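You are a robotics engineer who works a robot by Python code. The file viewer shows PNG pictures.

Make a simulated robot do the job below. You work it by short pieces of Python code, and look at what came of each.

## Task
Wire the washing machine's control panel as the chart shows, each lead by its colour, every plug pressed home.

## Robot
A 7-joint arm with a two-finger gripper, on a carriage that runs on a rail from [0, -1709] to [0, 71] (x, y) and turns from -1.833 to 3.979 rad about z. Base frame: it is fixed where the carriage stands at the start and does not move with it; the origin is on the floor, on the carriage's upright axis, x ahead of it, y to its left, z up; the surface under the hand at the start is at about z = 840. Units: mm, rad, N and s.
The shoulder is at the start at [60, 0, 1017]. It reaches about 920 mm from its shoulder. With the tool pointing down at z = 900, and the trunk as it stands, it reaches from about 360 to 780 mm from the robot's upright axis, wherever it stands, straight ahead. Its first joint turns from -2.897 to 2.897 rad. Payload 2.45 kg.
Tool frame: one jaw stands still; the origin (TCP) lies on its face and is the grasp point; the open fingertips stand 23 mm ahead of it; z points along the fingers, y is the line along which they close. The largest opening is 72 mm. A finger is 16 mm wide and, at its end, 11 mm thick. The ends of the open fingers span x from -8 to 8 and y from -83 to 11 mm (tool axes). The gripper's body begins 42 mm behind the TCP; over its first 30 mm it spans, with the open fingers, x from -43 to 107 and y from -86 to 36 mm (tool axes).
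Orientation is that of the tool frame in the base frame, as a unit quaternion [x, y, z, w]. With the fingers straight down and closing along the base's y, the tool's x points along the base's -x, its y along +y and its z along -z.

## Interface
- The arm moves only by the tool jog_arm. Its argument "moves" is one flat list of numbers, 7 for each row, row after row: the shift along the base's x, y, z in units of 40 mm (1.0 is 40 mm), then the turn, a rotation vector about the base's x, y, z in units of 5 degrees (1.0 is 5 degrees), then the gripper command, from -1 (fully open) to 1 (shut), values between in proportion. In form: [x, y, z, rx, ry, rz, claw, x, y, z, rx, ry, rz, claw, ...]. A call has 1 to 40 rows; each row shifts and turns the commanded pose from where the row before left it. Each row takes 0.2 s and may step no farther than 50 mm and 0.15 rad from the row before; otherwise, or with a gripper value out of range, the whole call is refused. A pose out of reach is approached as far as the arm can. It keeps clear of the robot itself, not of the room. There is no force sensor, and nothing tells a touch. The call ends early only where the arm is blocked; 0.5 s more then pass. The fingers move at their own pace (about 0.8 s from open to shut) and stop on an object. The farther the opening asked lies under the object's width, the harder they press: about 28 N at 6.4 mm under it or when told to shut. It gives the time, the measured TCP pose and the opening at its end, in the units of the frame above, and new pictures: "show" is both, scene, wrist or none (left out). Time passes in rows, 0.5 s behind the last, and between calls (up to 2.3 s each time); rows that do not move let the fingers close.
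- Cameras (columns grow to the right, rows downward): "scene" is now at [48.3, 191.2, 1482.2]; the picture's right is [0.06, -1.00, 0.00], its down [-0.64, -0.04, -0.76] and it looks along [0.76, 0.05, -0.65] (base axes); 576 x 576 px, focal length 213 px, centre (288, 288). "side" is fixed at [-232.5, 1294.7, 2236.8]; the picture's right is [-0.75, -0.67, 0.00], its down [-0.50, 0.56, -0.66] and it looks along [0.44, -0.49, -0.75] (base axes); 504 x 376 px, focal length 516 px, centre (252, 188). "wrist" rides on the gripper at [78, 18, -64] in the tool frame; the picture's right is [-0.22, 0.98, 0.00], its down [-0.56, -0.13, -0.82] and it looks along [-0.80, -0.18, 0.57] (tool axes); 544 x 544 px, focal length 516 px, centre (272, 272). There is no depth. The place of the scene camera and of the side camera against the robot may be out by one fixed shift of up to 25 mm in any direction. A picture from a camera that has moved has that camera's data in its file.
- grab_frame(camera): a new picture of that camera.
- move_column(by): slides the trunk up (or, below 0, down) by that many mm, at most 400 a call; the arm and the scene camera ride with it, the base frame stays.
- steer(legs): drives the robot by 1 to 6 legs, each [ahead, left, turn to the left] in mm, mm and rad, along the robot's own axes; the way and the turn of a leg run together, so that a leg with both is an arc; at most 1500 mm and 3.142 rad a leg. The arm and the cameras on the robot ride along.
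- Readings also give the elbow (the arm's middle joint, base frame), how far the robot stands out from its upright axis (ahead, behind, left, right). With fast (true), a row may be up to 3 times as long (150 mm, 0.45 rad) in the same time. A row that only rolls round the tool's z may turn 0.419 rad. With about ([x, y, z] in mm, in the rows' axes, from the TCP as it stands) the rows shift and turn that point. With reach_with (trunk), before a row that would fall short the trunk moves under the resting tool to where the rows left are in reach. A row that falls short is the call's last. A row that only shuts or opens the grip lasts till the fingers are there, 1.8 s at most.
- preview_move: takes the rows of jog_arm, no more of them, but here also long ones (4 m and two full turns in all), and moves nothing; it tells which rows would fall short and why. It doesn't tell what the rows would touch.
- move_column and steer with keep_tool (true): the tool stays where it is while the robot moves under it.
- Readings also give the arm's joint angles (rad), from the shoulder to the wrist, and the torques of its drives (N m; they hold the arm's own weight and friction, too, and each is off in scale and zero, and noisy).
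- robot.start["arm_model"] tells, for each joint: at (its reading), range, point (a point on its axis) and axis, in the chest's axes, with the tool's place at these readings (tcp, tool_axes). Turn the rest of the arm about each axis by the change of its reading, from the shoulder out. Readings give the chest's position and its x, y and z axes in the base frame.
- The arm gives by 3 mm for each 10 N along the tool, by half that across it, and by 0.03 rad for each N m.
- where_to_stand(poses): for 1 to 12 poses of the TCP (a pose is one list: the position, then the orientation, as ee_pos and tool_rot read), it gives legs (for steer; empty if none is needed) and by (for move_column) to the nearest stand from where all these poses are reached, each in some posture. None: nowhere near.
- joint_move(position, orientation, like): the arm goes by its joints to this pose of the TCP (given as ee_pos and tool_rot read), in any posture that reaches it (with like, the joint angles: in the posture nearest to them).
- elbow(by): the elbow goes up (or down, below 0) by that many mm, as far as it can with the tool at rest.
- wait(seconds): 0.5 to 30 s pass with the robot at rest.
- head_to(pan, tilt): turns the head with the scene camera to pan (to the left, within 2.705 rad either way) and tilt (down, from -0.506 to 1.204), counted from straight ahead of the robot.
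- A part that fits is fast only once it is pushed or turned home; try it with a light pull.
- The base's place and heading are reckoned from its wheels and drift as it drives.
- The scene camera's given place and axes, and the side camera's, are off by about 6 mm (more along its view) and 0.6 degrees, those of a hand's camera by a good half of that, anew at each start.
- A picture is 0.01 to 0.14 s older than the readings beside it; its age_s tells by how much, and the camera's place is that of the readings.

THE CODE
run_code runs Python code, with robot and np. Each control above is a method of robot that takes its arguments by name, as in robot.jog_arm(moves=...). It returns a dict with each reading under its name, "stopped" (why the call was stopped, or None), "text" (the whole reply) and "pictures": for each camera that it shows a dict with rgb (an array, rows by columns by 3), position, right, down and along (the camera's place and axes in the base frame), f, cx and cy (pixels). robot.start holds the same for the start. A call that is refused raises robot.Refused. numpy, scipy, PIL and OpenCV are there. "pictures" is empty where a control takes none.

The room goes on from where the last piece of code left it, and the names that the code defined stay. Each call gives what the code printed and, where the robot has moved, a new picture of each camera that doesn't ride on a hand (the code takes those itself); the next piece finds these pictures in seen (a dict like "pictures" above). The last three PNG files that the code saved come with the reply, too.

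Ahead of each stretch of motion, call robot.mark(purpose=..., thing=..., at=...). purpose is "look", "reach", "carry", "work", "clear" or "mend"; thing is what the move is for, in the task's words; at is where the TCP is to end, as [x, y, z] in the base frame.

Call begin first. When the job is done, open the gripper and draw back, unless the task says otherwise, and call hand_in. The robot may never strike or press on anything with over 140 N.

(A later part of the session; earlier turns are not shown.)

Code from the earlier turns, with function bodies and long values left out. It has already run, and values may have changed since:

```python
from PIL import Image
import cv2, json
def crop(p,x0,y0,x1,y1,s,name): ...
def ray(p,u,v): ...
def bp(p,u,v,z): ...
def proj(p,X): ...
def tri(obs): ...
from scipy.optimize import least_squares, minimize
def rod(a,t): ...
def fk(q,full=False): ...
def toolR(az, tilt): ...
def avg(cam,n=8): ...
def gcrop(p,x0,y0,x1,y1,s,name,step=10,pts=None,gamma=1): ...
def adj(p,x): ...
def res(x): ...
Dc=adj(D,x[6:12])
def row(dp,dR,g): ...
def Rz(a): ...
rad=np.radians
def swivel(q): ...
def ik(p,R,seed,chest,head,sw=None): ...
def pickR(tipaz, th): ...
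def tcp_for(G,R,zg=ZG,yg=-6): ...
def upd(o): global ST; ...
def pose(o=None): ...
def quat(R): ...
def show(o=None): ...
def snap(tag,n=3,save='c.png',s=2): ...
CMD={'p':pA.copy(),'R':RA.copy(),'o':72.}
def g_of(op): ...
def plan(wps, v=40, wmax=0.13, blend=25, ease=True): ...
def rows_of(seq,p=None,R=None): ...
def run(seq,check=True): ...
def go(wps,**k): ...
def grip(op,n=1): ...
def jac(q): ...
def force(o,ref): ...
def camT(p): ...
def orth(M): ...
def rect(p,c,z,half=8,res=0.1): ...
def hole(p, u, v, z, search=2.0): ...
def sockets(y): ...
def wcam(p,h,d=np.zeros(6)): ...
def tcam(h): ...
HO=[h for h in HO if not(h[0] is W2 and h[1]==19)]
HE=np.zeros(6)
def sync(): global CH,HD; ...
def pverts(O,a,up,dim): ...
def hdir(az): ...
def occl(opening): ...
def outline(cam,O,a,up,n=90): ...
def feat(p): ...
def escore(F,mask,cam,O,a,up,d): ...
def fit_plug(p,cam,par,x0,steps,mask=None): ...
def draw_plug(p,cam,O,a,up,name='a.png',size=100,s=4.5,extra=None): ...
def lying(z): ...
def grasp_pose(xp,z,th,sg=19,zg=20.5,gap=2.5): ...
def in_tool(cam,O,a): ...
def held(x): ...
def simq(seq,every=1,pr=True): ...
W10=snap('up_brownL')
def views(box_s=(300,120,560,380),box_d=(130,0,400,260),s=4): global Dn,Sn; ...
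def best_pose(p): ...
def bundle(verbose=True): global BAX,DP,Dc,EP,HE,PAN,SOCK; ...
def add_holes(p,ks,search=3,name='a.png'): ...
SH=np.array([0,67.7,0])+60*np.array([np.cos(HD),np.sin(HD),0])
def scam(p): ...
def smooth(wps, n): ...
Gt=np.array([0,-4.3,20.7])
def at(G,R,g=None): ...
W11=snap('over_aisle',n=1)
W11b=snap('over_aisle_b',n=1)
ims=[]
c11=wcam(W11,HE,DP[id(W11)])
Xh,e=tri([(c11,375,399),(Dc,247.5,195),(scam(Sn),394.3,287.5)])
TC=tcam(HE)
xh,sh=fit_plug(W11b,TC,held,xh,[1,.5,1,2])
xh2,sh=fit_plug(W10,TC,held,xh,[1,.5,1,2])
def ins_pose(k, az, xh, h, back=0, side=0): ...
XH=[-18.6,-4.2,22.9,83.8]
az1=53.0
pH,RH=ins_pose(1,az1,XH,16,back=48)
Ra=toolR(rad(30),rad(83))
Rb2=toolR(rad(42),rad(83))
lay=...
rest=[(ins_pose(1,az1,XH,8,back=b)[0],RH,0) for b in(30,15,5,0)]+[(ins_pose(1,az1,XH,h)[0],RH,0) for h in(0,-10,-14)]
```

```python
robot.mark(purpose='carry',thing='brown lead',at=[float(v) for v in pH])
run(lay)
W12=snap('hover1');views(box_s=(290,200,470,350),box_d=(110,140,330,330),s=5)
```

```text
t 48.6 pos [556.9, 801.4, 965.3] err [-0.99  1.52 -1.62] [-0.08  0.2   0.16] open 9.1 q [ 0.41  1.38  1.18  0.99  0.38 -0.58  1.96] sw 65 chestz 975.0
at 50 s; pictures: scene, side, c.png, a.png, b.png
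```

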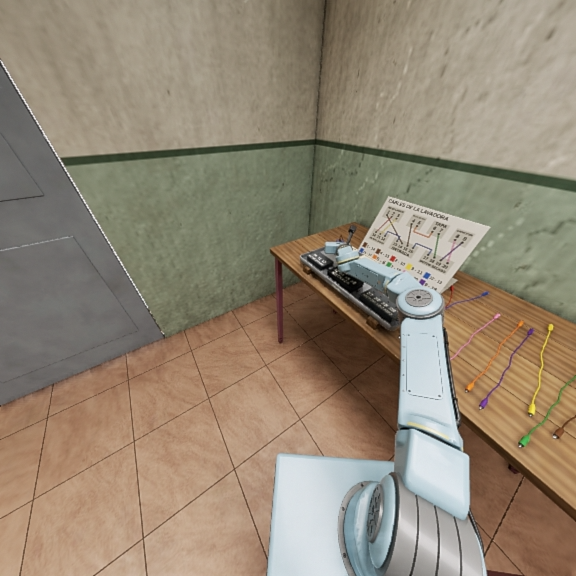

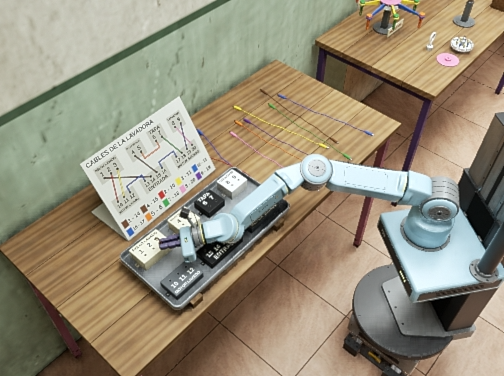

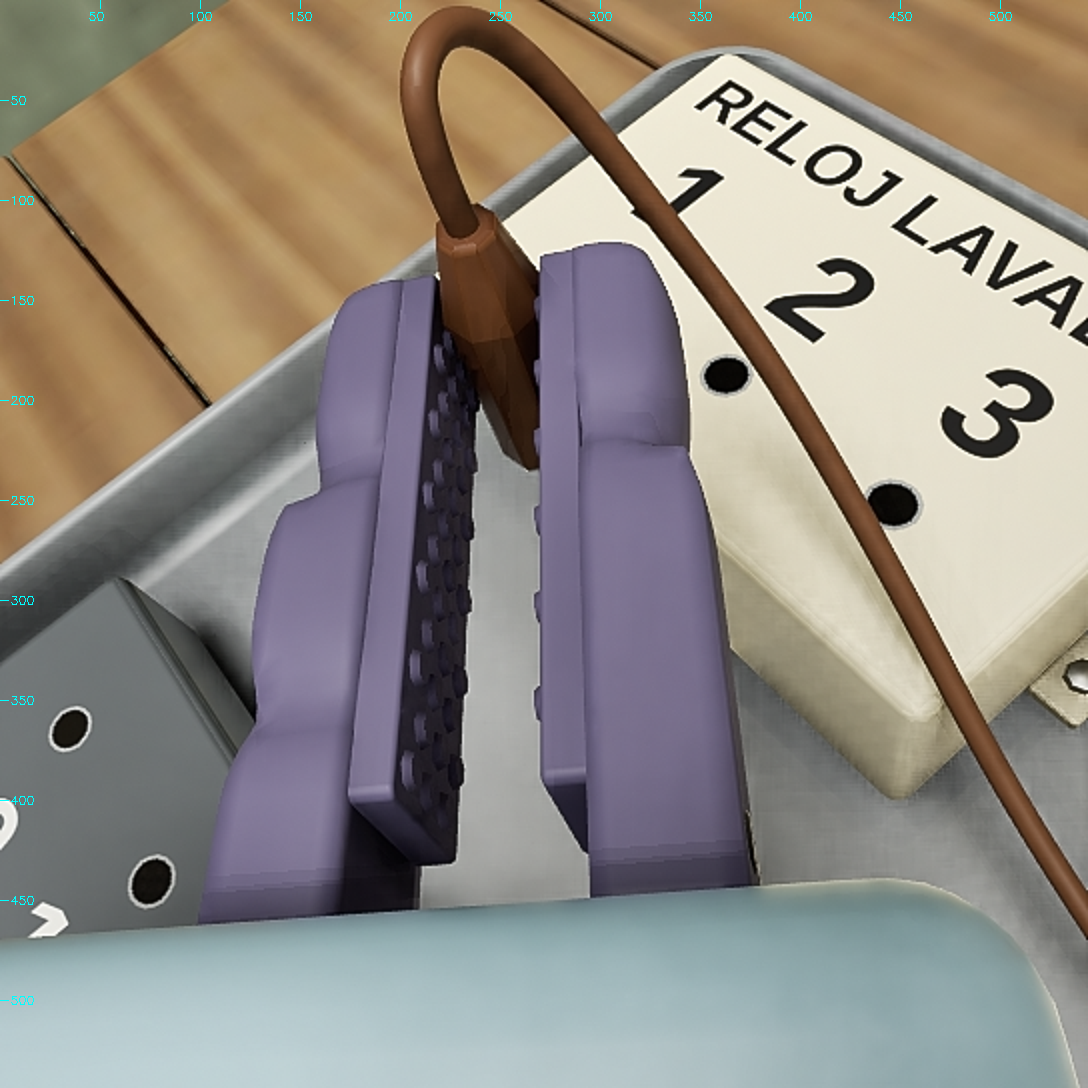

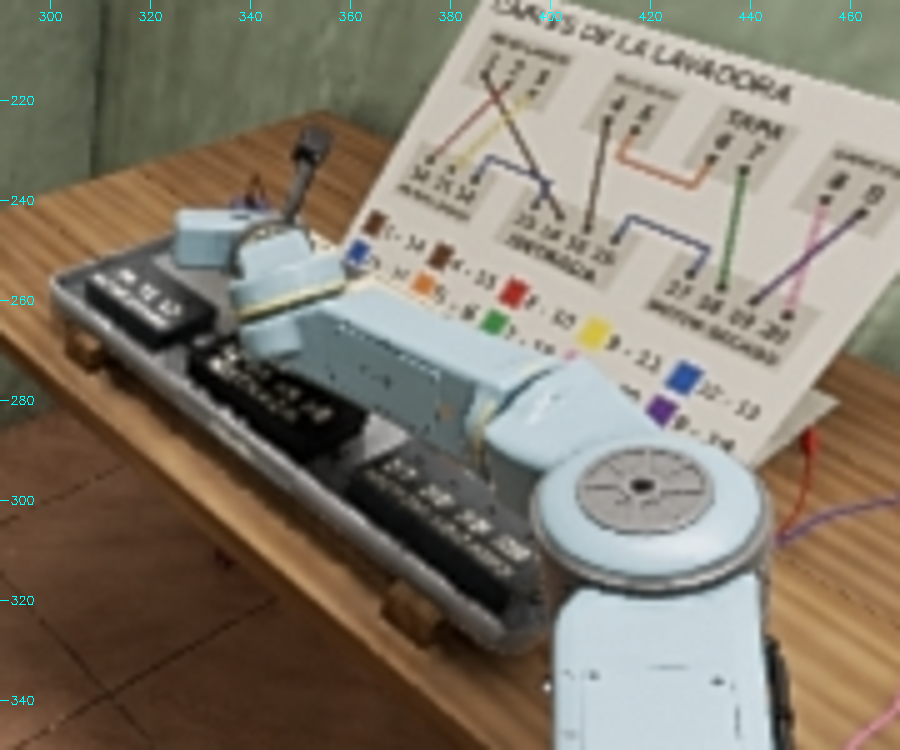

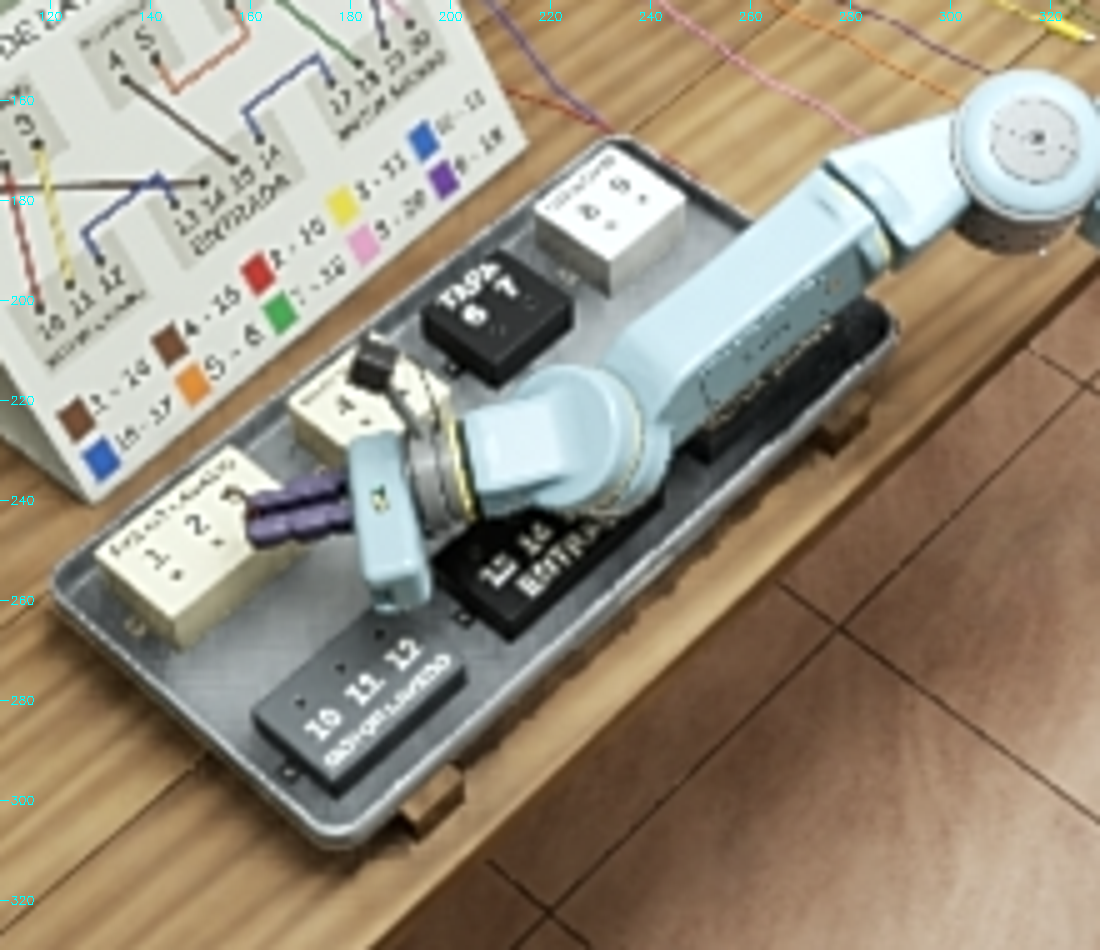

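```python
add_holes(W12,[2,3,10,11],3);bundle();TC=tcam(HE)
xh,sh=fit_plug(W12,TC,held,XH,[1,.5,1,2]);print('held',xh,sh)
def locate(p,ks,search=2.5,pr=True):
    c=wcam(p,HE);ob=[]
    for k in ks:
        uv,s,_=hole(c,*proj(c,SOCK[k]),SOCK[k][2],search);ob.append((k,uv));
        if pr: print(' hole',k,'off',(bp(c,*uv,SOCK[k][2])-SOCK[k])[:2],round(s))
    def f(d):
        cc=wcam(p,HE,d);return np.r_[np.ravel([(proj(cc,SOCK[k])-uv)/.5 for k,uv in ob]),d[:3]/.5,d[3:]/.0015]
    d=least_squares(f,np.zeros(6),x_scale=[1,1,1,.002,.002,.002]).x if ob else np.zeros(6)
    p['obs']=ob;return wcam(p,HE,d)
def pin_err(c,k,xh):
    O,a,_=held(xh);tip=c['bt']+c['bR']@(O+10*a);aw=c['bR']@a
    return tip-SOCK[k],np.degrees(aw[:2])
c12=wcam(W12,HE,DP[id(W12)]);print(c12['bt']-CMD['p'],pin_err(c12,1,XH),SOCK[1],np.linalg.norm((SOCK[1]-SH)[:2]))
```

```text
2 [363.23 187.65] off [2.95 0.25] 7642
3 [446.23 252.25] off [2.98 0.27] 5847
10 [ 35.11 364.45] off [3.1 0.4] 9531
11 [ 75.85 440.7 ] off [3.03 0.43] 9598
cost 24.6 240 cam [ 73.89  16.03 -59.81] +- [0.6  0.43 0.85] [-0.21 -0.06  0.11] epoch [ 0.06 -0.93] 0.043501438544193485
panel 0.04 [598.26 485.12  32.01 919.57 907.31 903.54 857.73 701.69 586.53 476.36 862.67 718.51 538.36] +- [0.6  0.58 0.04 0.71 0.78 0.63 0.81 0.78 0.77 0.75 0.81 0.74 0.71]
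held [-18.32  -4.32  22.62  83.39] 5.030489464915567
[-1.03  1.4  -0.66] (array([-32.31, -37.35,  15.69]), array([-0.24,  0.01])) [598.12 857.77 919.57] 930.9426255416142
at 50 s; pictures: a.png
```

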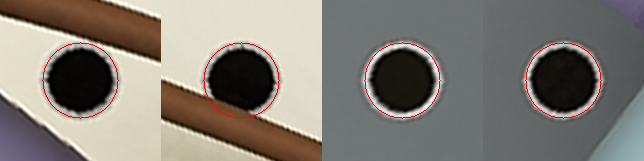

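```python
XH=[-18.5,-4.3,22.7,83.7]
e,_=pin_err(c12,1,XH);tgt=CMD['p']-e+[0,0,5]
robot.mark(purpose='carry',thing='brown lead',at=[float(v) for v in tgt])
go([(tgt-12*hdir(rad(53))+[0,0,4],None,0,18),(tgt,None,0,7)])
W13=snap('above1');c13=wcam(W13,HE);print(proj(c13,[SOCK[k] for k in(1,2,3,10,11)]),pin_err(c13,1,XH),ST['joint torques'])
```

```text
t 51.3 pos [590.4, 837.1, 955.3] err [ 0.01 -0.21 -0.81] [-0.01  0.23  0.08] open 9.1 q [ 0.19  1.46  1.01  0.46  0.5  -0.23  1.77] sw 57 chestz 975.0 
[[278.59 249.1 ]
 [361.11 329.74]
 [467.93 434.14]
 [-40.92 530.98]
 [  0.66 648.04]] (array([ 1.2 , -1.37,  5.76]), array([-0.18,  0.11])) [0.44, -35.79, 4.24, -5.23, -0.16, -0.2, 0.14]
at 51 s; pictures: scene, side, c.png
```

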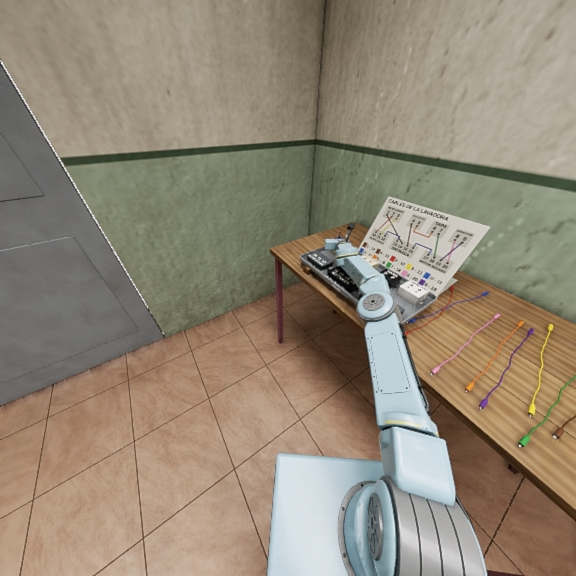

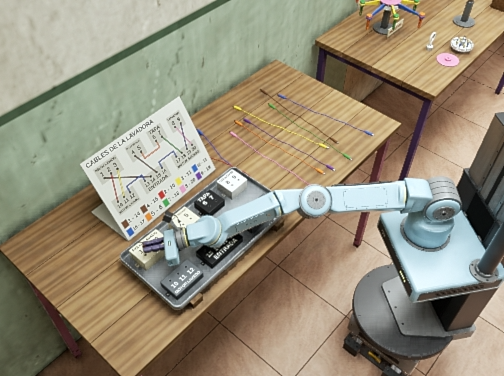

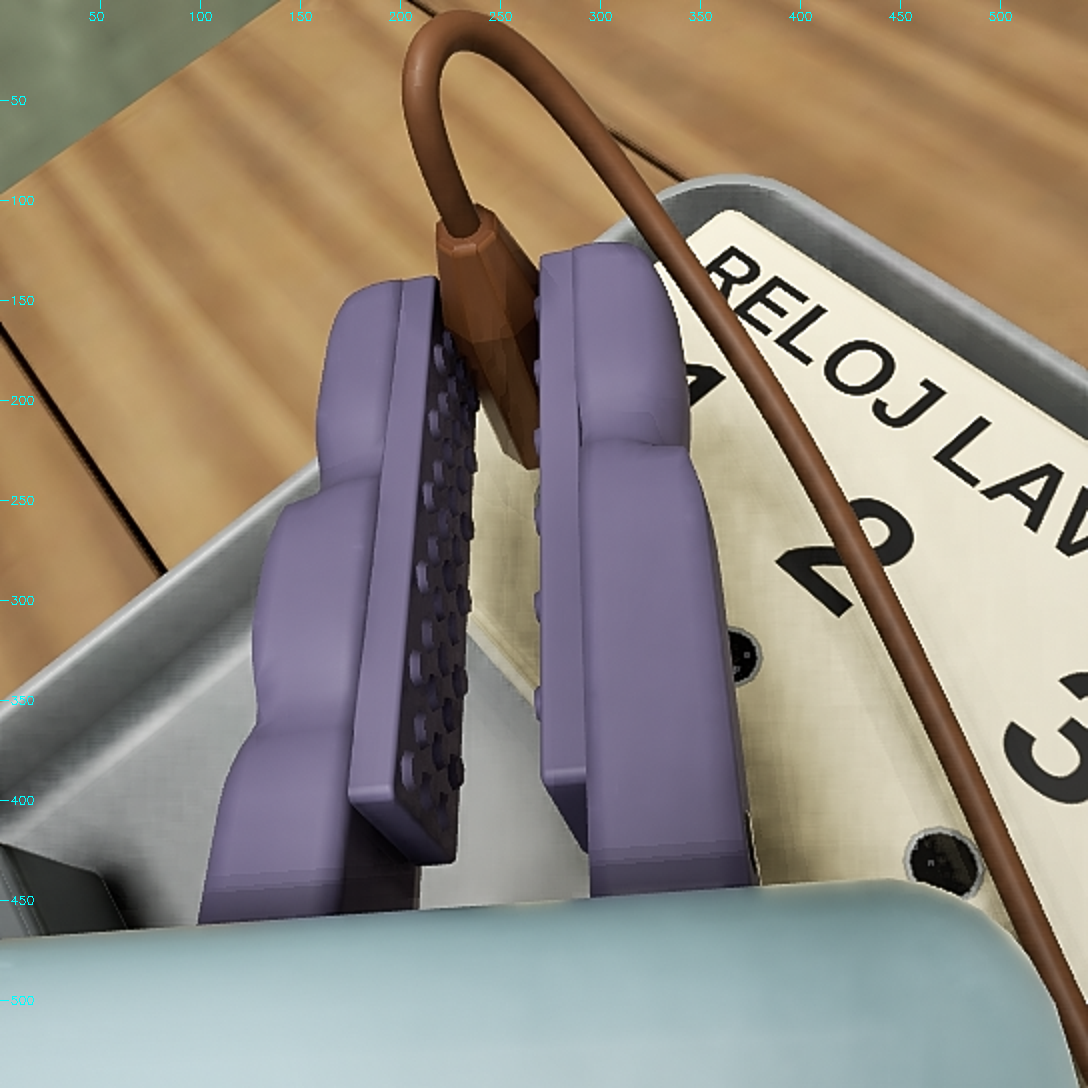

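```python
c13=locate(W13,[3]);print(c13['bt']-CMD['p'],pin_err(c13,1,XH))
def overlay(p,c,box,s,ks,name='a.png',xh=None,gamma=.8):
    im=gcrop(p,*box,s,None,step=20,gamma=gamma);an=np.linspace(0,2*np.pi,24,endpoint=False)
    for k in ks:
        for u,v in proj(c,SOCK[k]+4.05*np.stack([np.cos(an),np.sin(an),0*an],1)): cv2.circle(im,(int((u-box[0])*s),int((v-box[1])*s)),1,(255,0,0),-1)
    if xh is not None:
        uv,_=outline(TC,*held(xh),60)
        for u,v in uv: cv2.circle(im,(int((u-box[0])*s),int((v-box[1])*s)),1,(0,255,0),-1)
    if name: Image.fromarray(im).save(name)
    return im
overlay(W13,c13,(200,90,510,470),3,[1,2,3],xh=XH);None
```

```text
hole 3 off [ 0.84 -0.26] 4270
[-0.6   0.29 -0.06] (array([ 0.45, -1.11,  5.61]), array([-0.19,  0.12]))
at 51 s; pictures: a.png
```

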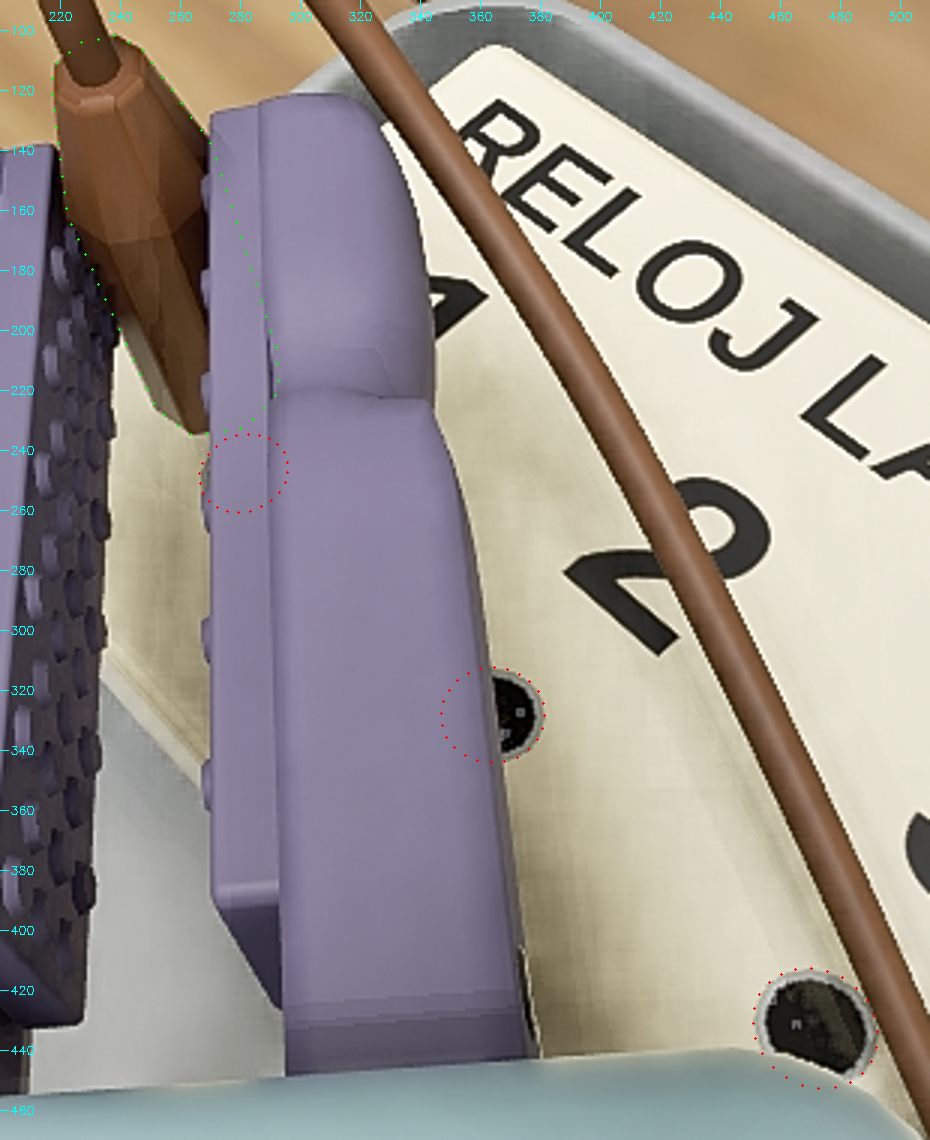

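```python
def report(k,xh,ref):
    p,R=pose();O,a,_=held(xh);tip=p+R@(O+10*a)
    print('   tip',tip-SOCK[k],'F',force(ST,ref),'dtq',np.array(ST['joint torques'])-ref['joint torques'])
e,_=pin_err(c13,1,XH);base=CMD['p']-e;ref=ST
robot.mark(purpose='work',thing='brown plug into socket 1',at=[float(v) for v in base-[0,0,10]])
go([(base+[0,0,2],None,0,4),(base+[0,0,-6],None,0,4)],ease=False);report(1,XH,ref)
W14=snap('in1a');c14=wcam(W14,HE);print(fit_plug(W14,TC,held,XH,[1,.5,1,2]))
```

```text
t 52.2 pos [589.3, 838.6, 946.8] err [-0.64  0.18  2.3 ] [0.25 0.09 0.26] open 9.1 q [ 0.17  1.49  1.04  0.43  0.45 -0.22  1.79] sw 59 chestz 975.0 
   tip [-0.01  0.03 -3.54] F [ 6.98  9.99 -4.2 ] dtq [-0.56  3.37 -0.81  0.69  0.23  0.06 -0.01]
(array([-23.2 ,  -6.  ,  32.94,  78.28]), np.float64(3.8390662192475347))
at 52 s; pictures: scene, side, c.png
```

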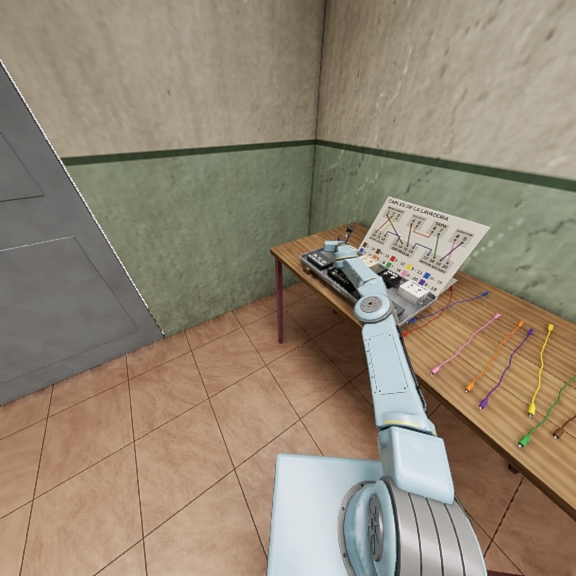

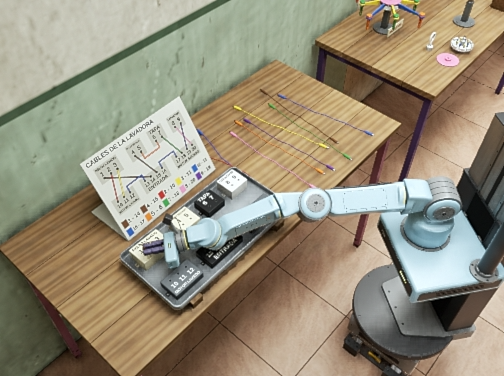

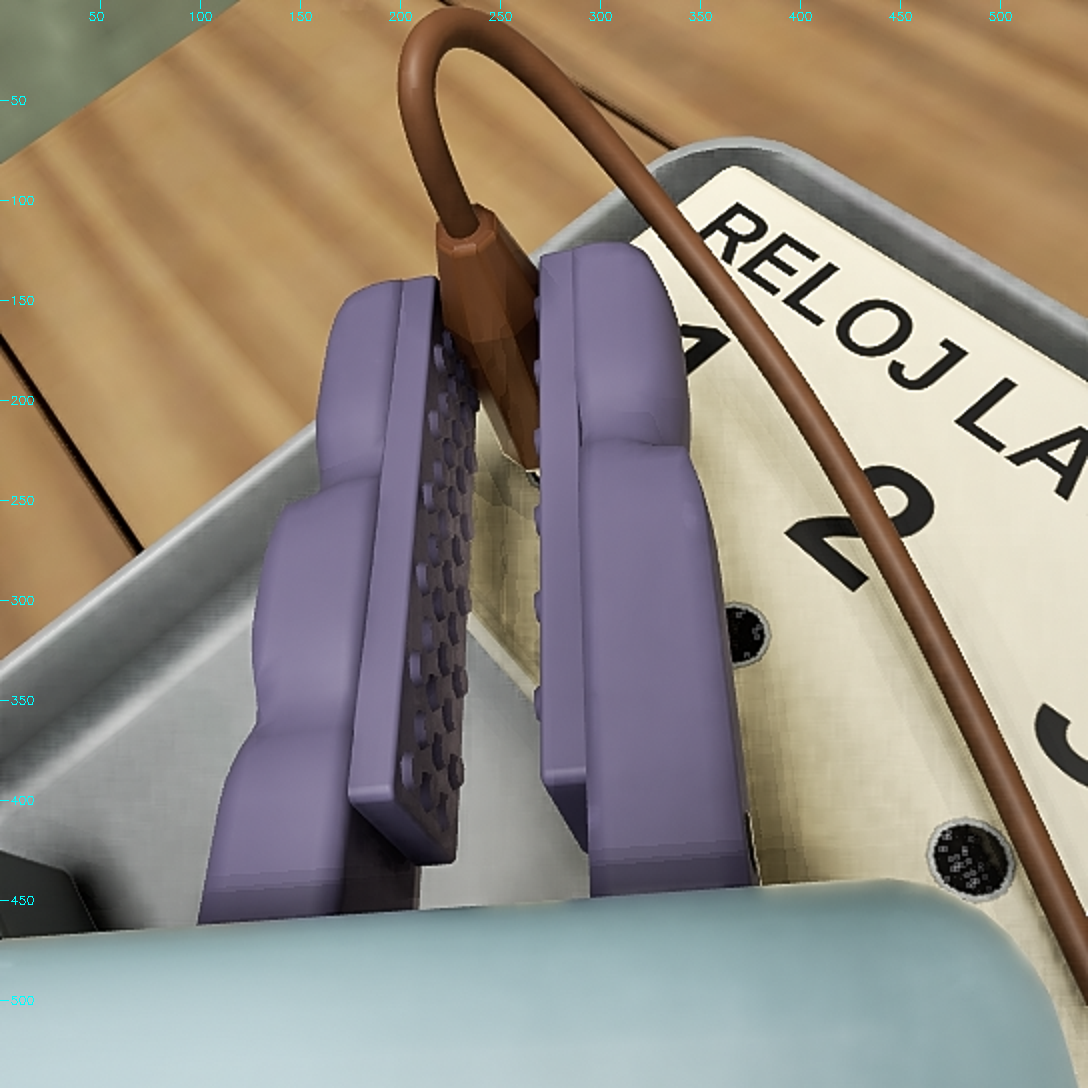

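```python
c14=locate(W14,[3]);print(pin_err(c14,1,XH))
go([(base+[0,0,-14],None,0,4)],ease=False);report(1,XH,ref)
W15=snap('in1b');c15=locate(W15,[3]);print(pin_err(c15,1,XH))
```

```text
hole 3 off [ 0.53 -0.36] 8467
(array([ 0.16,  0.72, -3.34]), array([-0.05,  0.3 ]))
t 52.9 pos [590.7, 838.4, 942.5] err [ 0.76 -0.02  6.  ] [ 0.54 -0.14  0.05] open 9.1 q [ 0.18  1.5   1.07  0.42  0.38 -0.22  1.81] sw 61 chestz 975.5 
   tip [ 1.59 -0.05 -7.71] F [-12.79 -18.06 -11.1 ] dtq [ 0.82 10.75 -1.65  3.44  0.39  0.19  0.  ]
 hole 3 off [ 1.25 -0.1 ] 10622
(array([ 0.49,  0.79, -7.84]), array([0.2 , 0.61]))
at 53 s; pictures: scene, side, c.png
```

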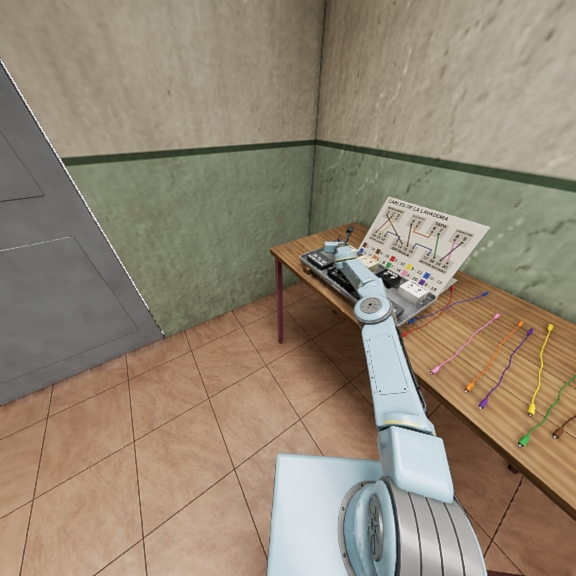

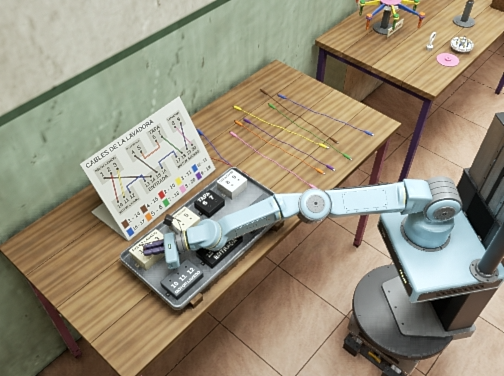

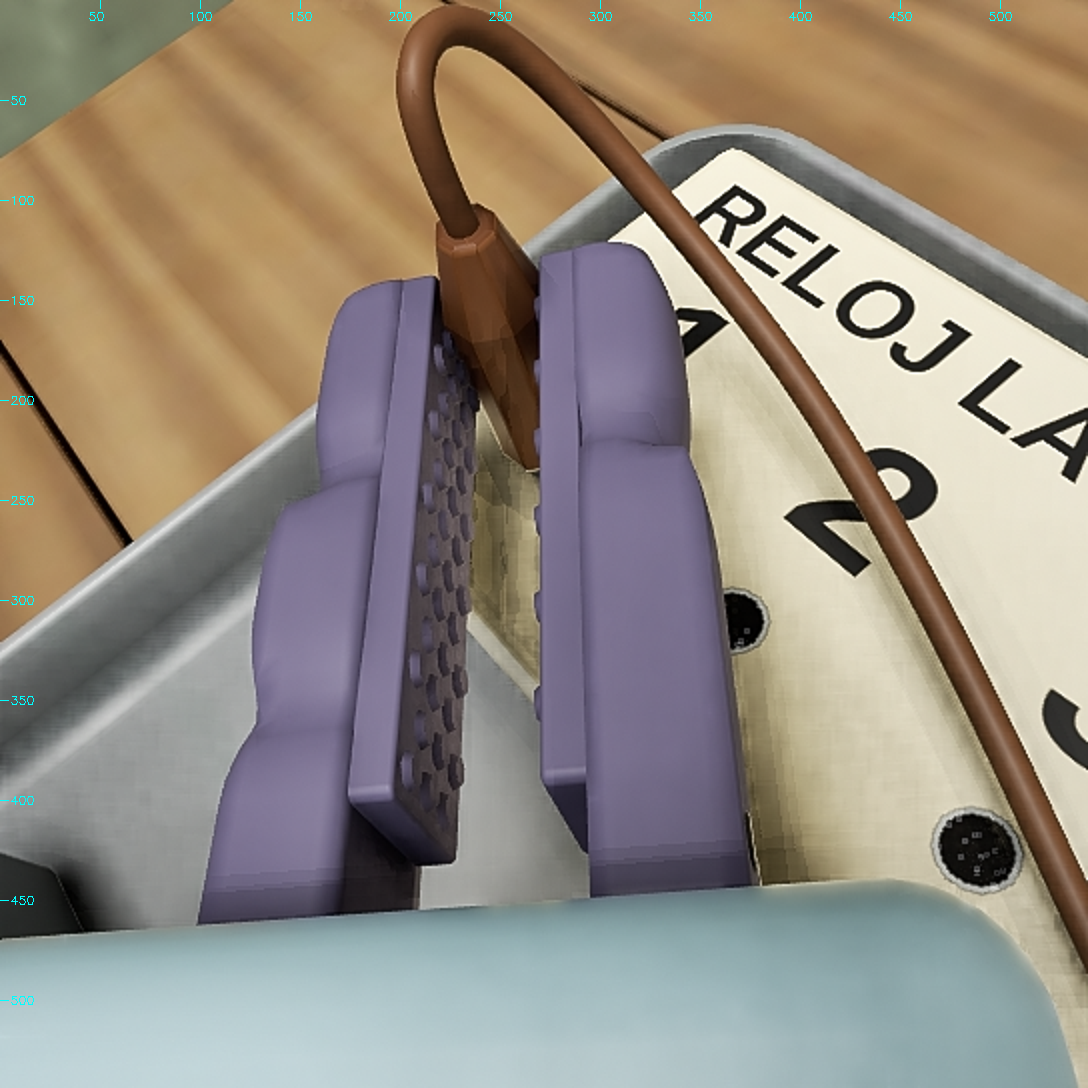

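```python
go([(base+[0,0,-20],None,0,4)],ease=False);report(1,XH,ref)
W16=snap('in1c');c16=locate(W16,[3]);print(pin_err(c16,1,XH))
```

```text
t 53.6 pos [589.5, 838.4, 939.4] err [-0.44 -0.02  8.9 ] [ 0.79 -0.27  0.22] open 9.1 q [ 0.17  1.51  1.1   0.41  0.34 -0.22  1.83] sw 63 chestz 975.5 
   tip [  0.4    0.12 -10.7 ] F [ -7.34 -11.01 -16.04] dtq [ 0.8  14.94 -2.34  3.96  0.57  0.26 -0.04]
 hole 3 off [ 1.26 -0.22] 10839
(array([  0.1 ,   0.8 , -10.52]), array([0.3, 0.9]))
at 54 s; pictures: scene, side, c.png
```

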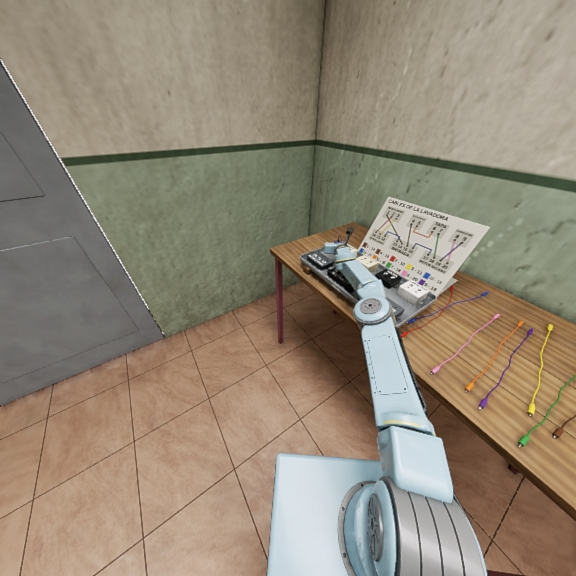

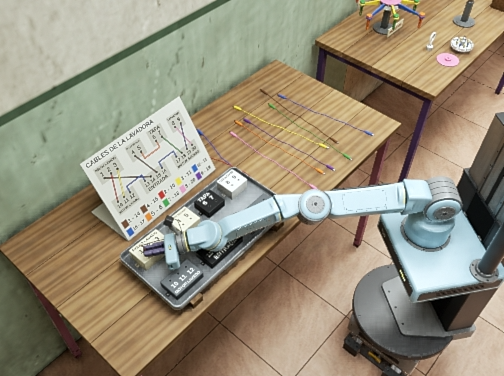

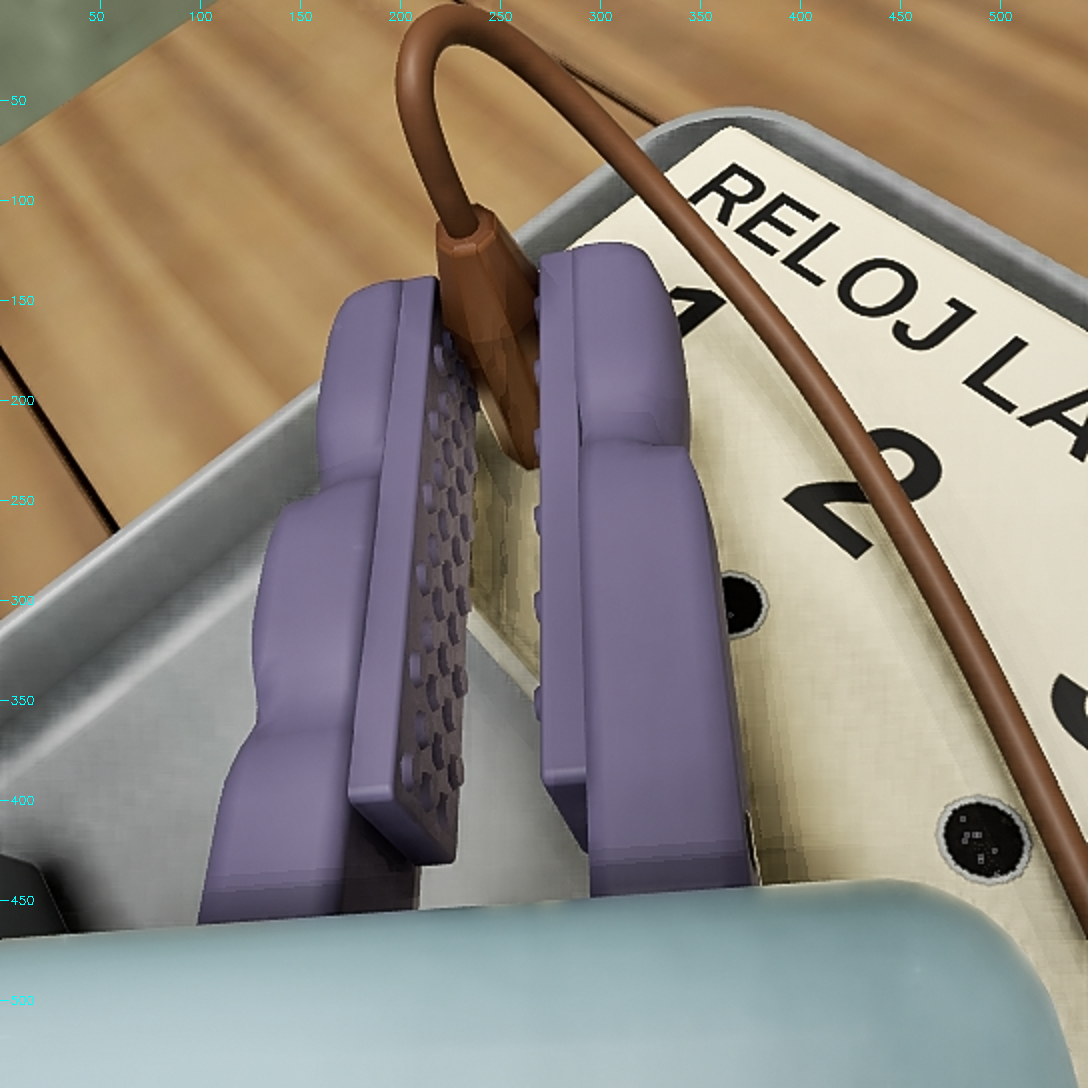

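```python
go([(base+[0,0,-24],None,0,4)],ease=False);report(1,XH,ref)
W17=snap('in1d',save=None);c17=locate(W17,[3]);print(pin_err(c17,1,XH),W16['obs'],W17['obs'])
Image.fromarray(np.hstack([gcrop(p,200,90,320,290,5,None,step=20) for p in (W13,W16,W17)])).save('a.png')
```

```text
t 54.0 pos [589.4, 838.3, 939.3] err [-0.54 -0.12 12.8 ] [ 1.04 -0.43  0.04] open 9.1 q [ 0.17  1.52  1.12  0.41  0.31 -0.22  1.84] sw 64 chestz 975.5 
   tip [  0.45   0.12 -10.69] F [-18.83 -27.33 -20.52] dtq [ 1.58 19.72 -3.11  5.38  0.86  0.43 -0.11]
 hole 3 off [ 0.22 -0.83] 10705
(array([  0.26,   0.85, -10.8 ]), array([0.46, 1.18])) [(3, array([491.74, 419.66]))] [(3, array([491.9 , 419.27]))]
at 54 s; pictures: scene, side, a.png
```

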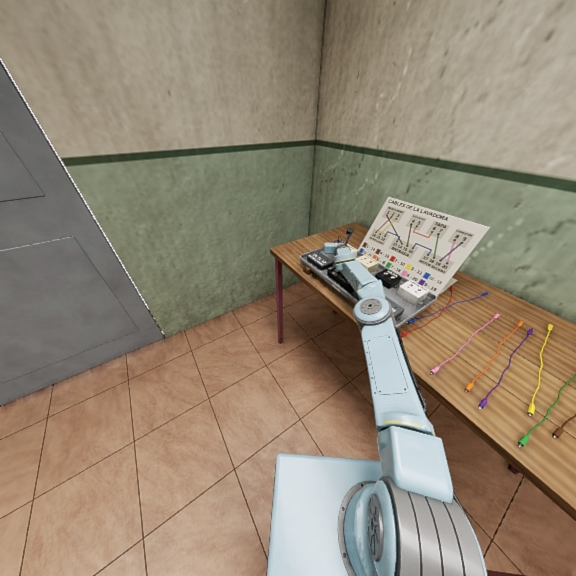

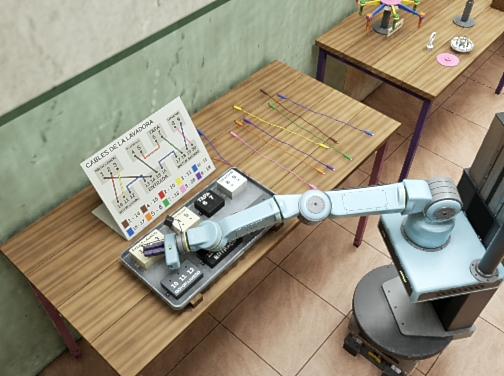

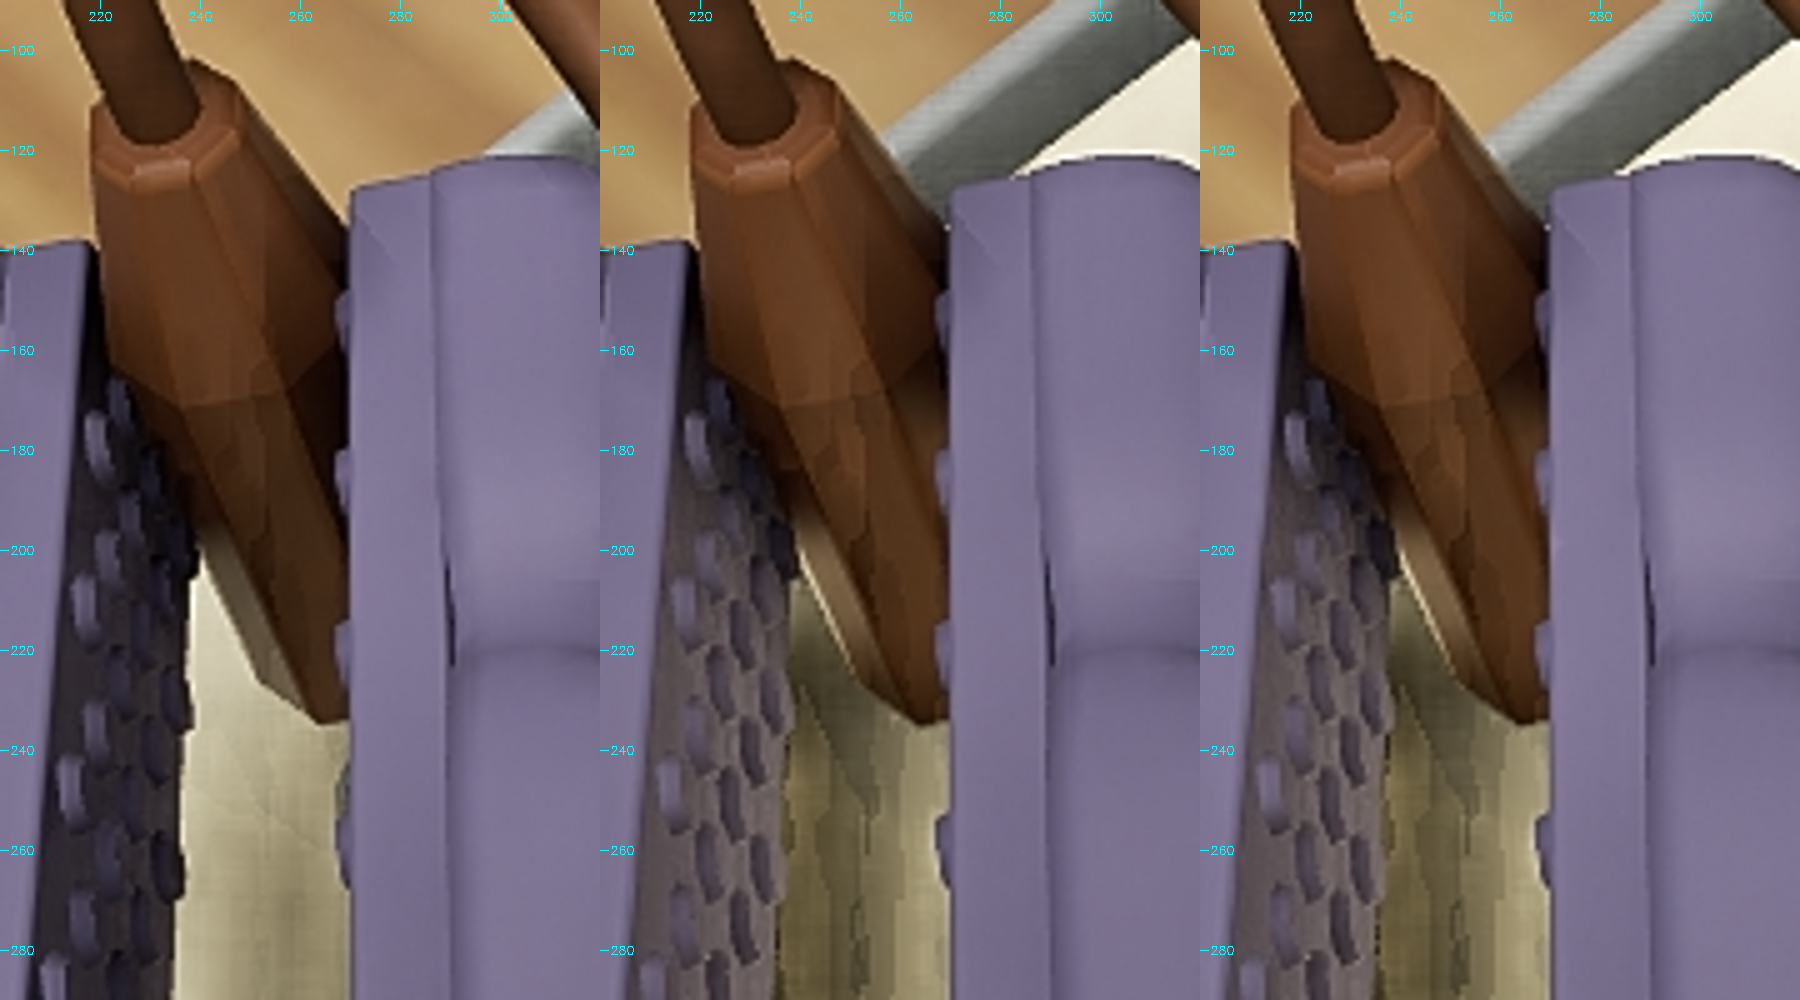

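```python
go([(base+[0,0,-7.7],None,0,6)],ease=False);report(1,XH,ref)
W18=snap('pull1',save=None);c18=locate(W18,[3]);print(pin_err(c18,1,XH),W18['obs'])
```

```text
t 55.0 pos [589.9, 838.7, 939.5] err [-0.04  0.28 -3.3 ] [-0.36  0.61  0.44] open 9.1 q [ 0.17  1.49  1.    0.41  0.49 -0.2   1.76] sw 57 chestz 973.1 
   tip [  0.26  -0.17 -11.12] F [-4.4  -7.64  7.79] dtq [ 0.98 -6.82  0.19 -2.15 -0.2  -0.37  0.02]
 hole 3 off [ 0.43 -0.43] 10498
(array([  0.16,   0.76, -10.98]), array([-0.61, -0.29])) [(3, array([490.06, 423.37]))]
at 55 s; pictures: scene, side
```

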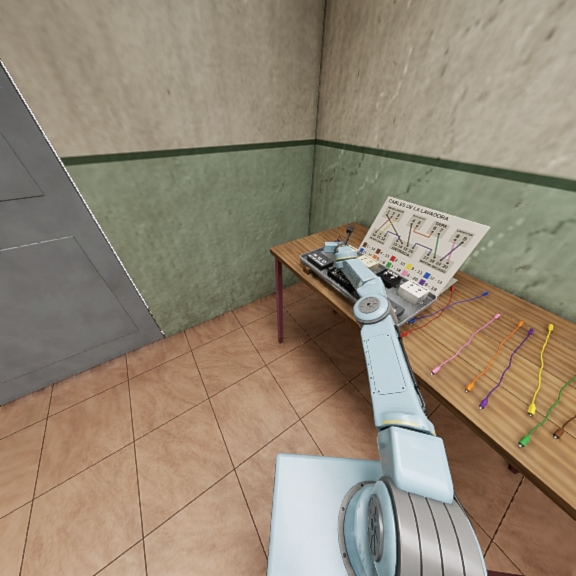

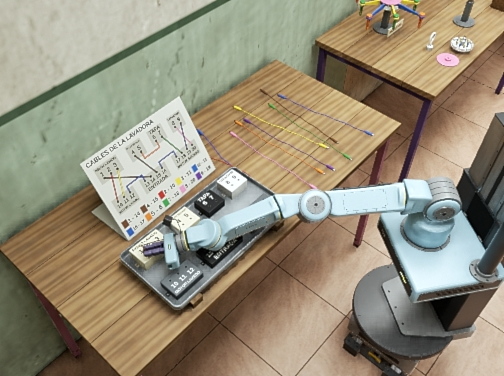

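```python
HO+= [(W13,*W13['obs'][0]),(W16,*W16['obs'][0])]
pr=base+[0,0,-9.5];hz=hdir(rad(53));rt=hdir(rad(-37))
robot.mark(purpose='clear',thing='brown plug in socket 1',at=[float(v) for v in pr-hz*50+[0,0,30]])
run([(pr,RH,18),(pr+rt*1.5,RH,18)]+[(pr+rt*2-hz*8+[0,0,1],RH,18),(pr+rt*2-hz*25+[0,0,10],RH,20),(pr+rt*6-hz*50+[0,0,30],RH,22)])
W19=snap('off1');views(box_s=(290,200,470,350),box_d=(110,140,330,330),s=5)
```

```text
t 56.7 pos [565.7, 794.7, 971.7] err [ 1.06 -0.18  0.7 ] [-0.05  0.12 -0.02] open 22.1 q [ 0.43  1.37  1.19  0.99  0.39 -0.56  1.93] sw 65 chestz 973.4
at 57 s; pictures: scene, side, c.png, a.png, b.png
```

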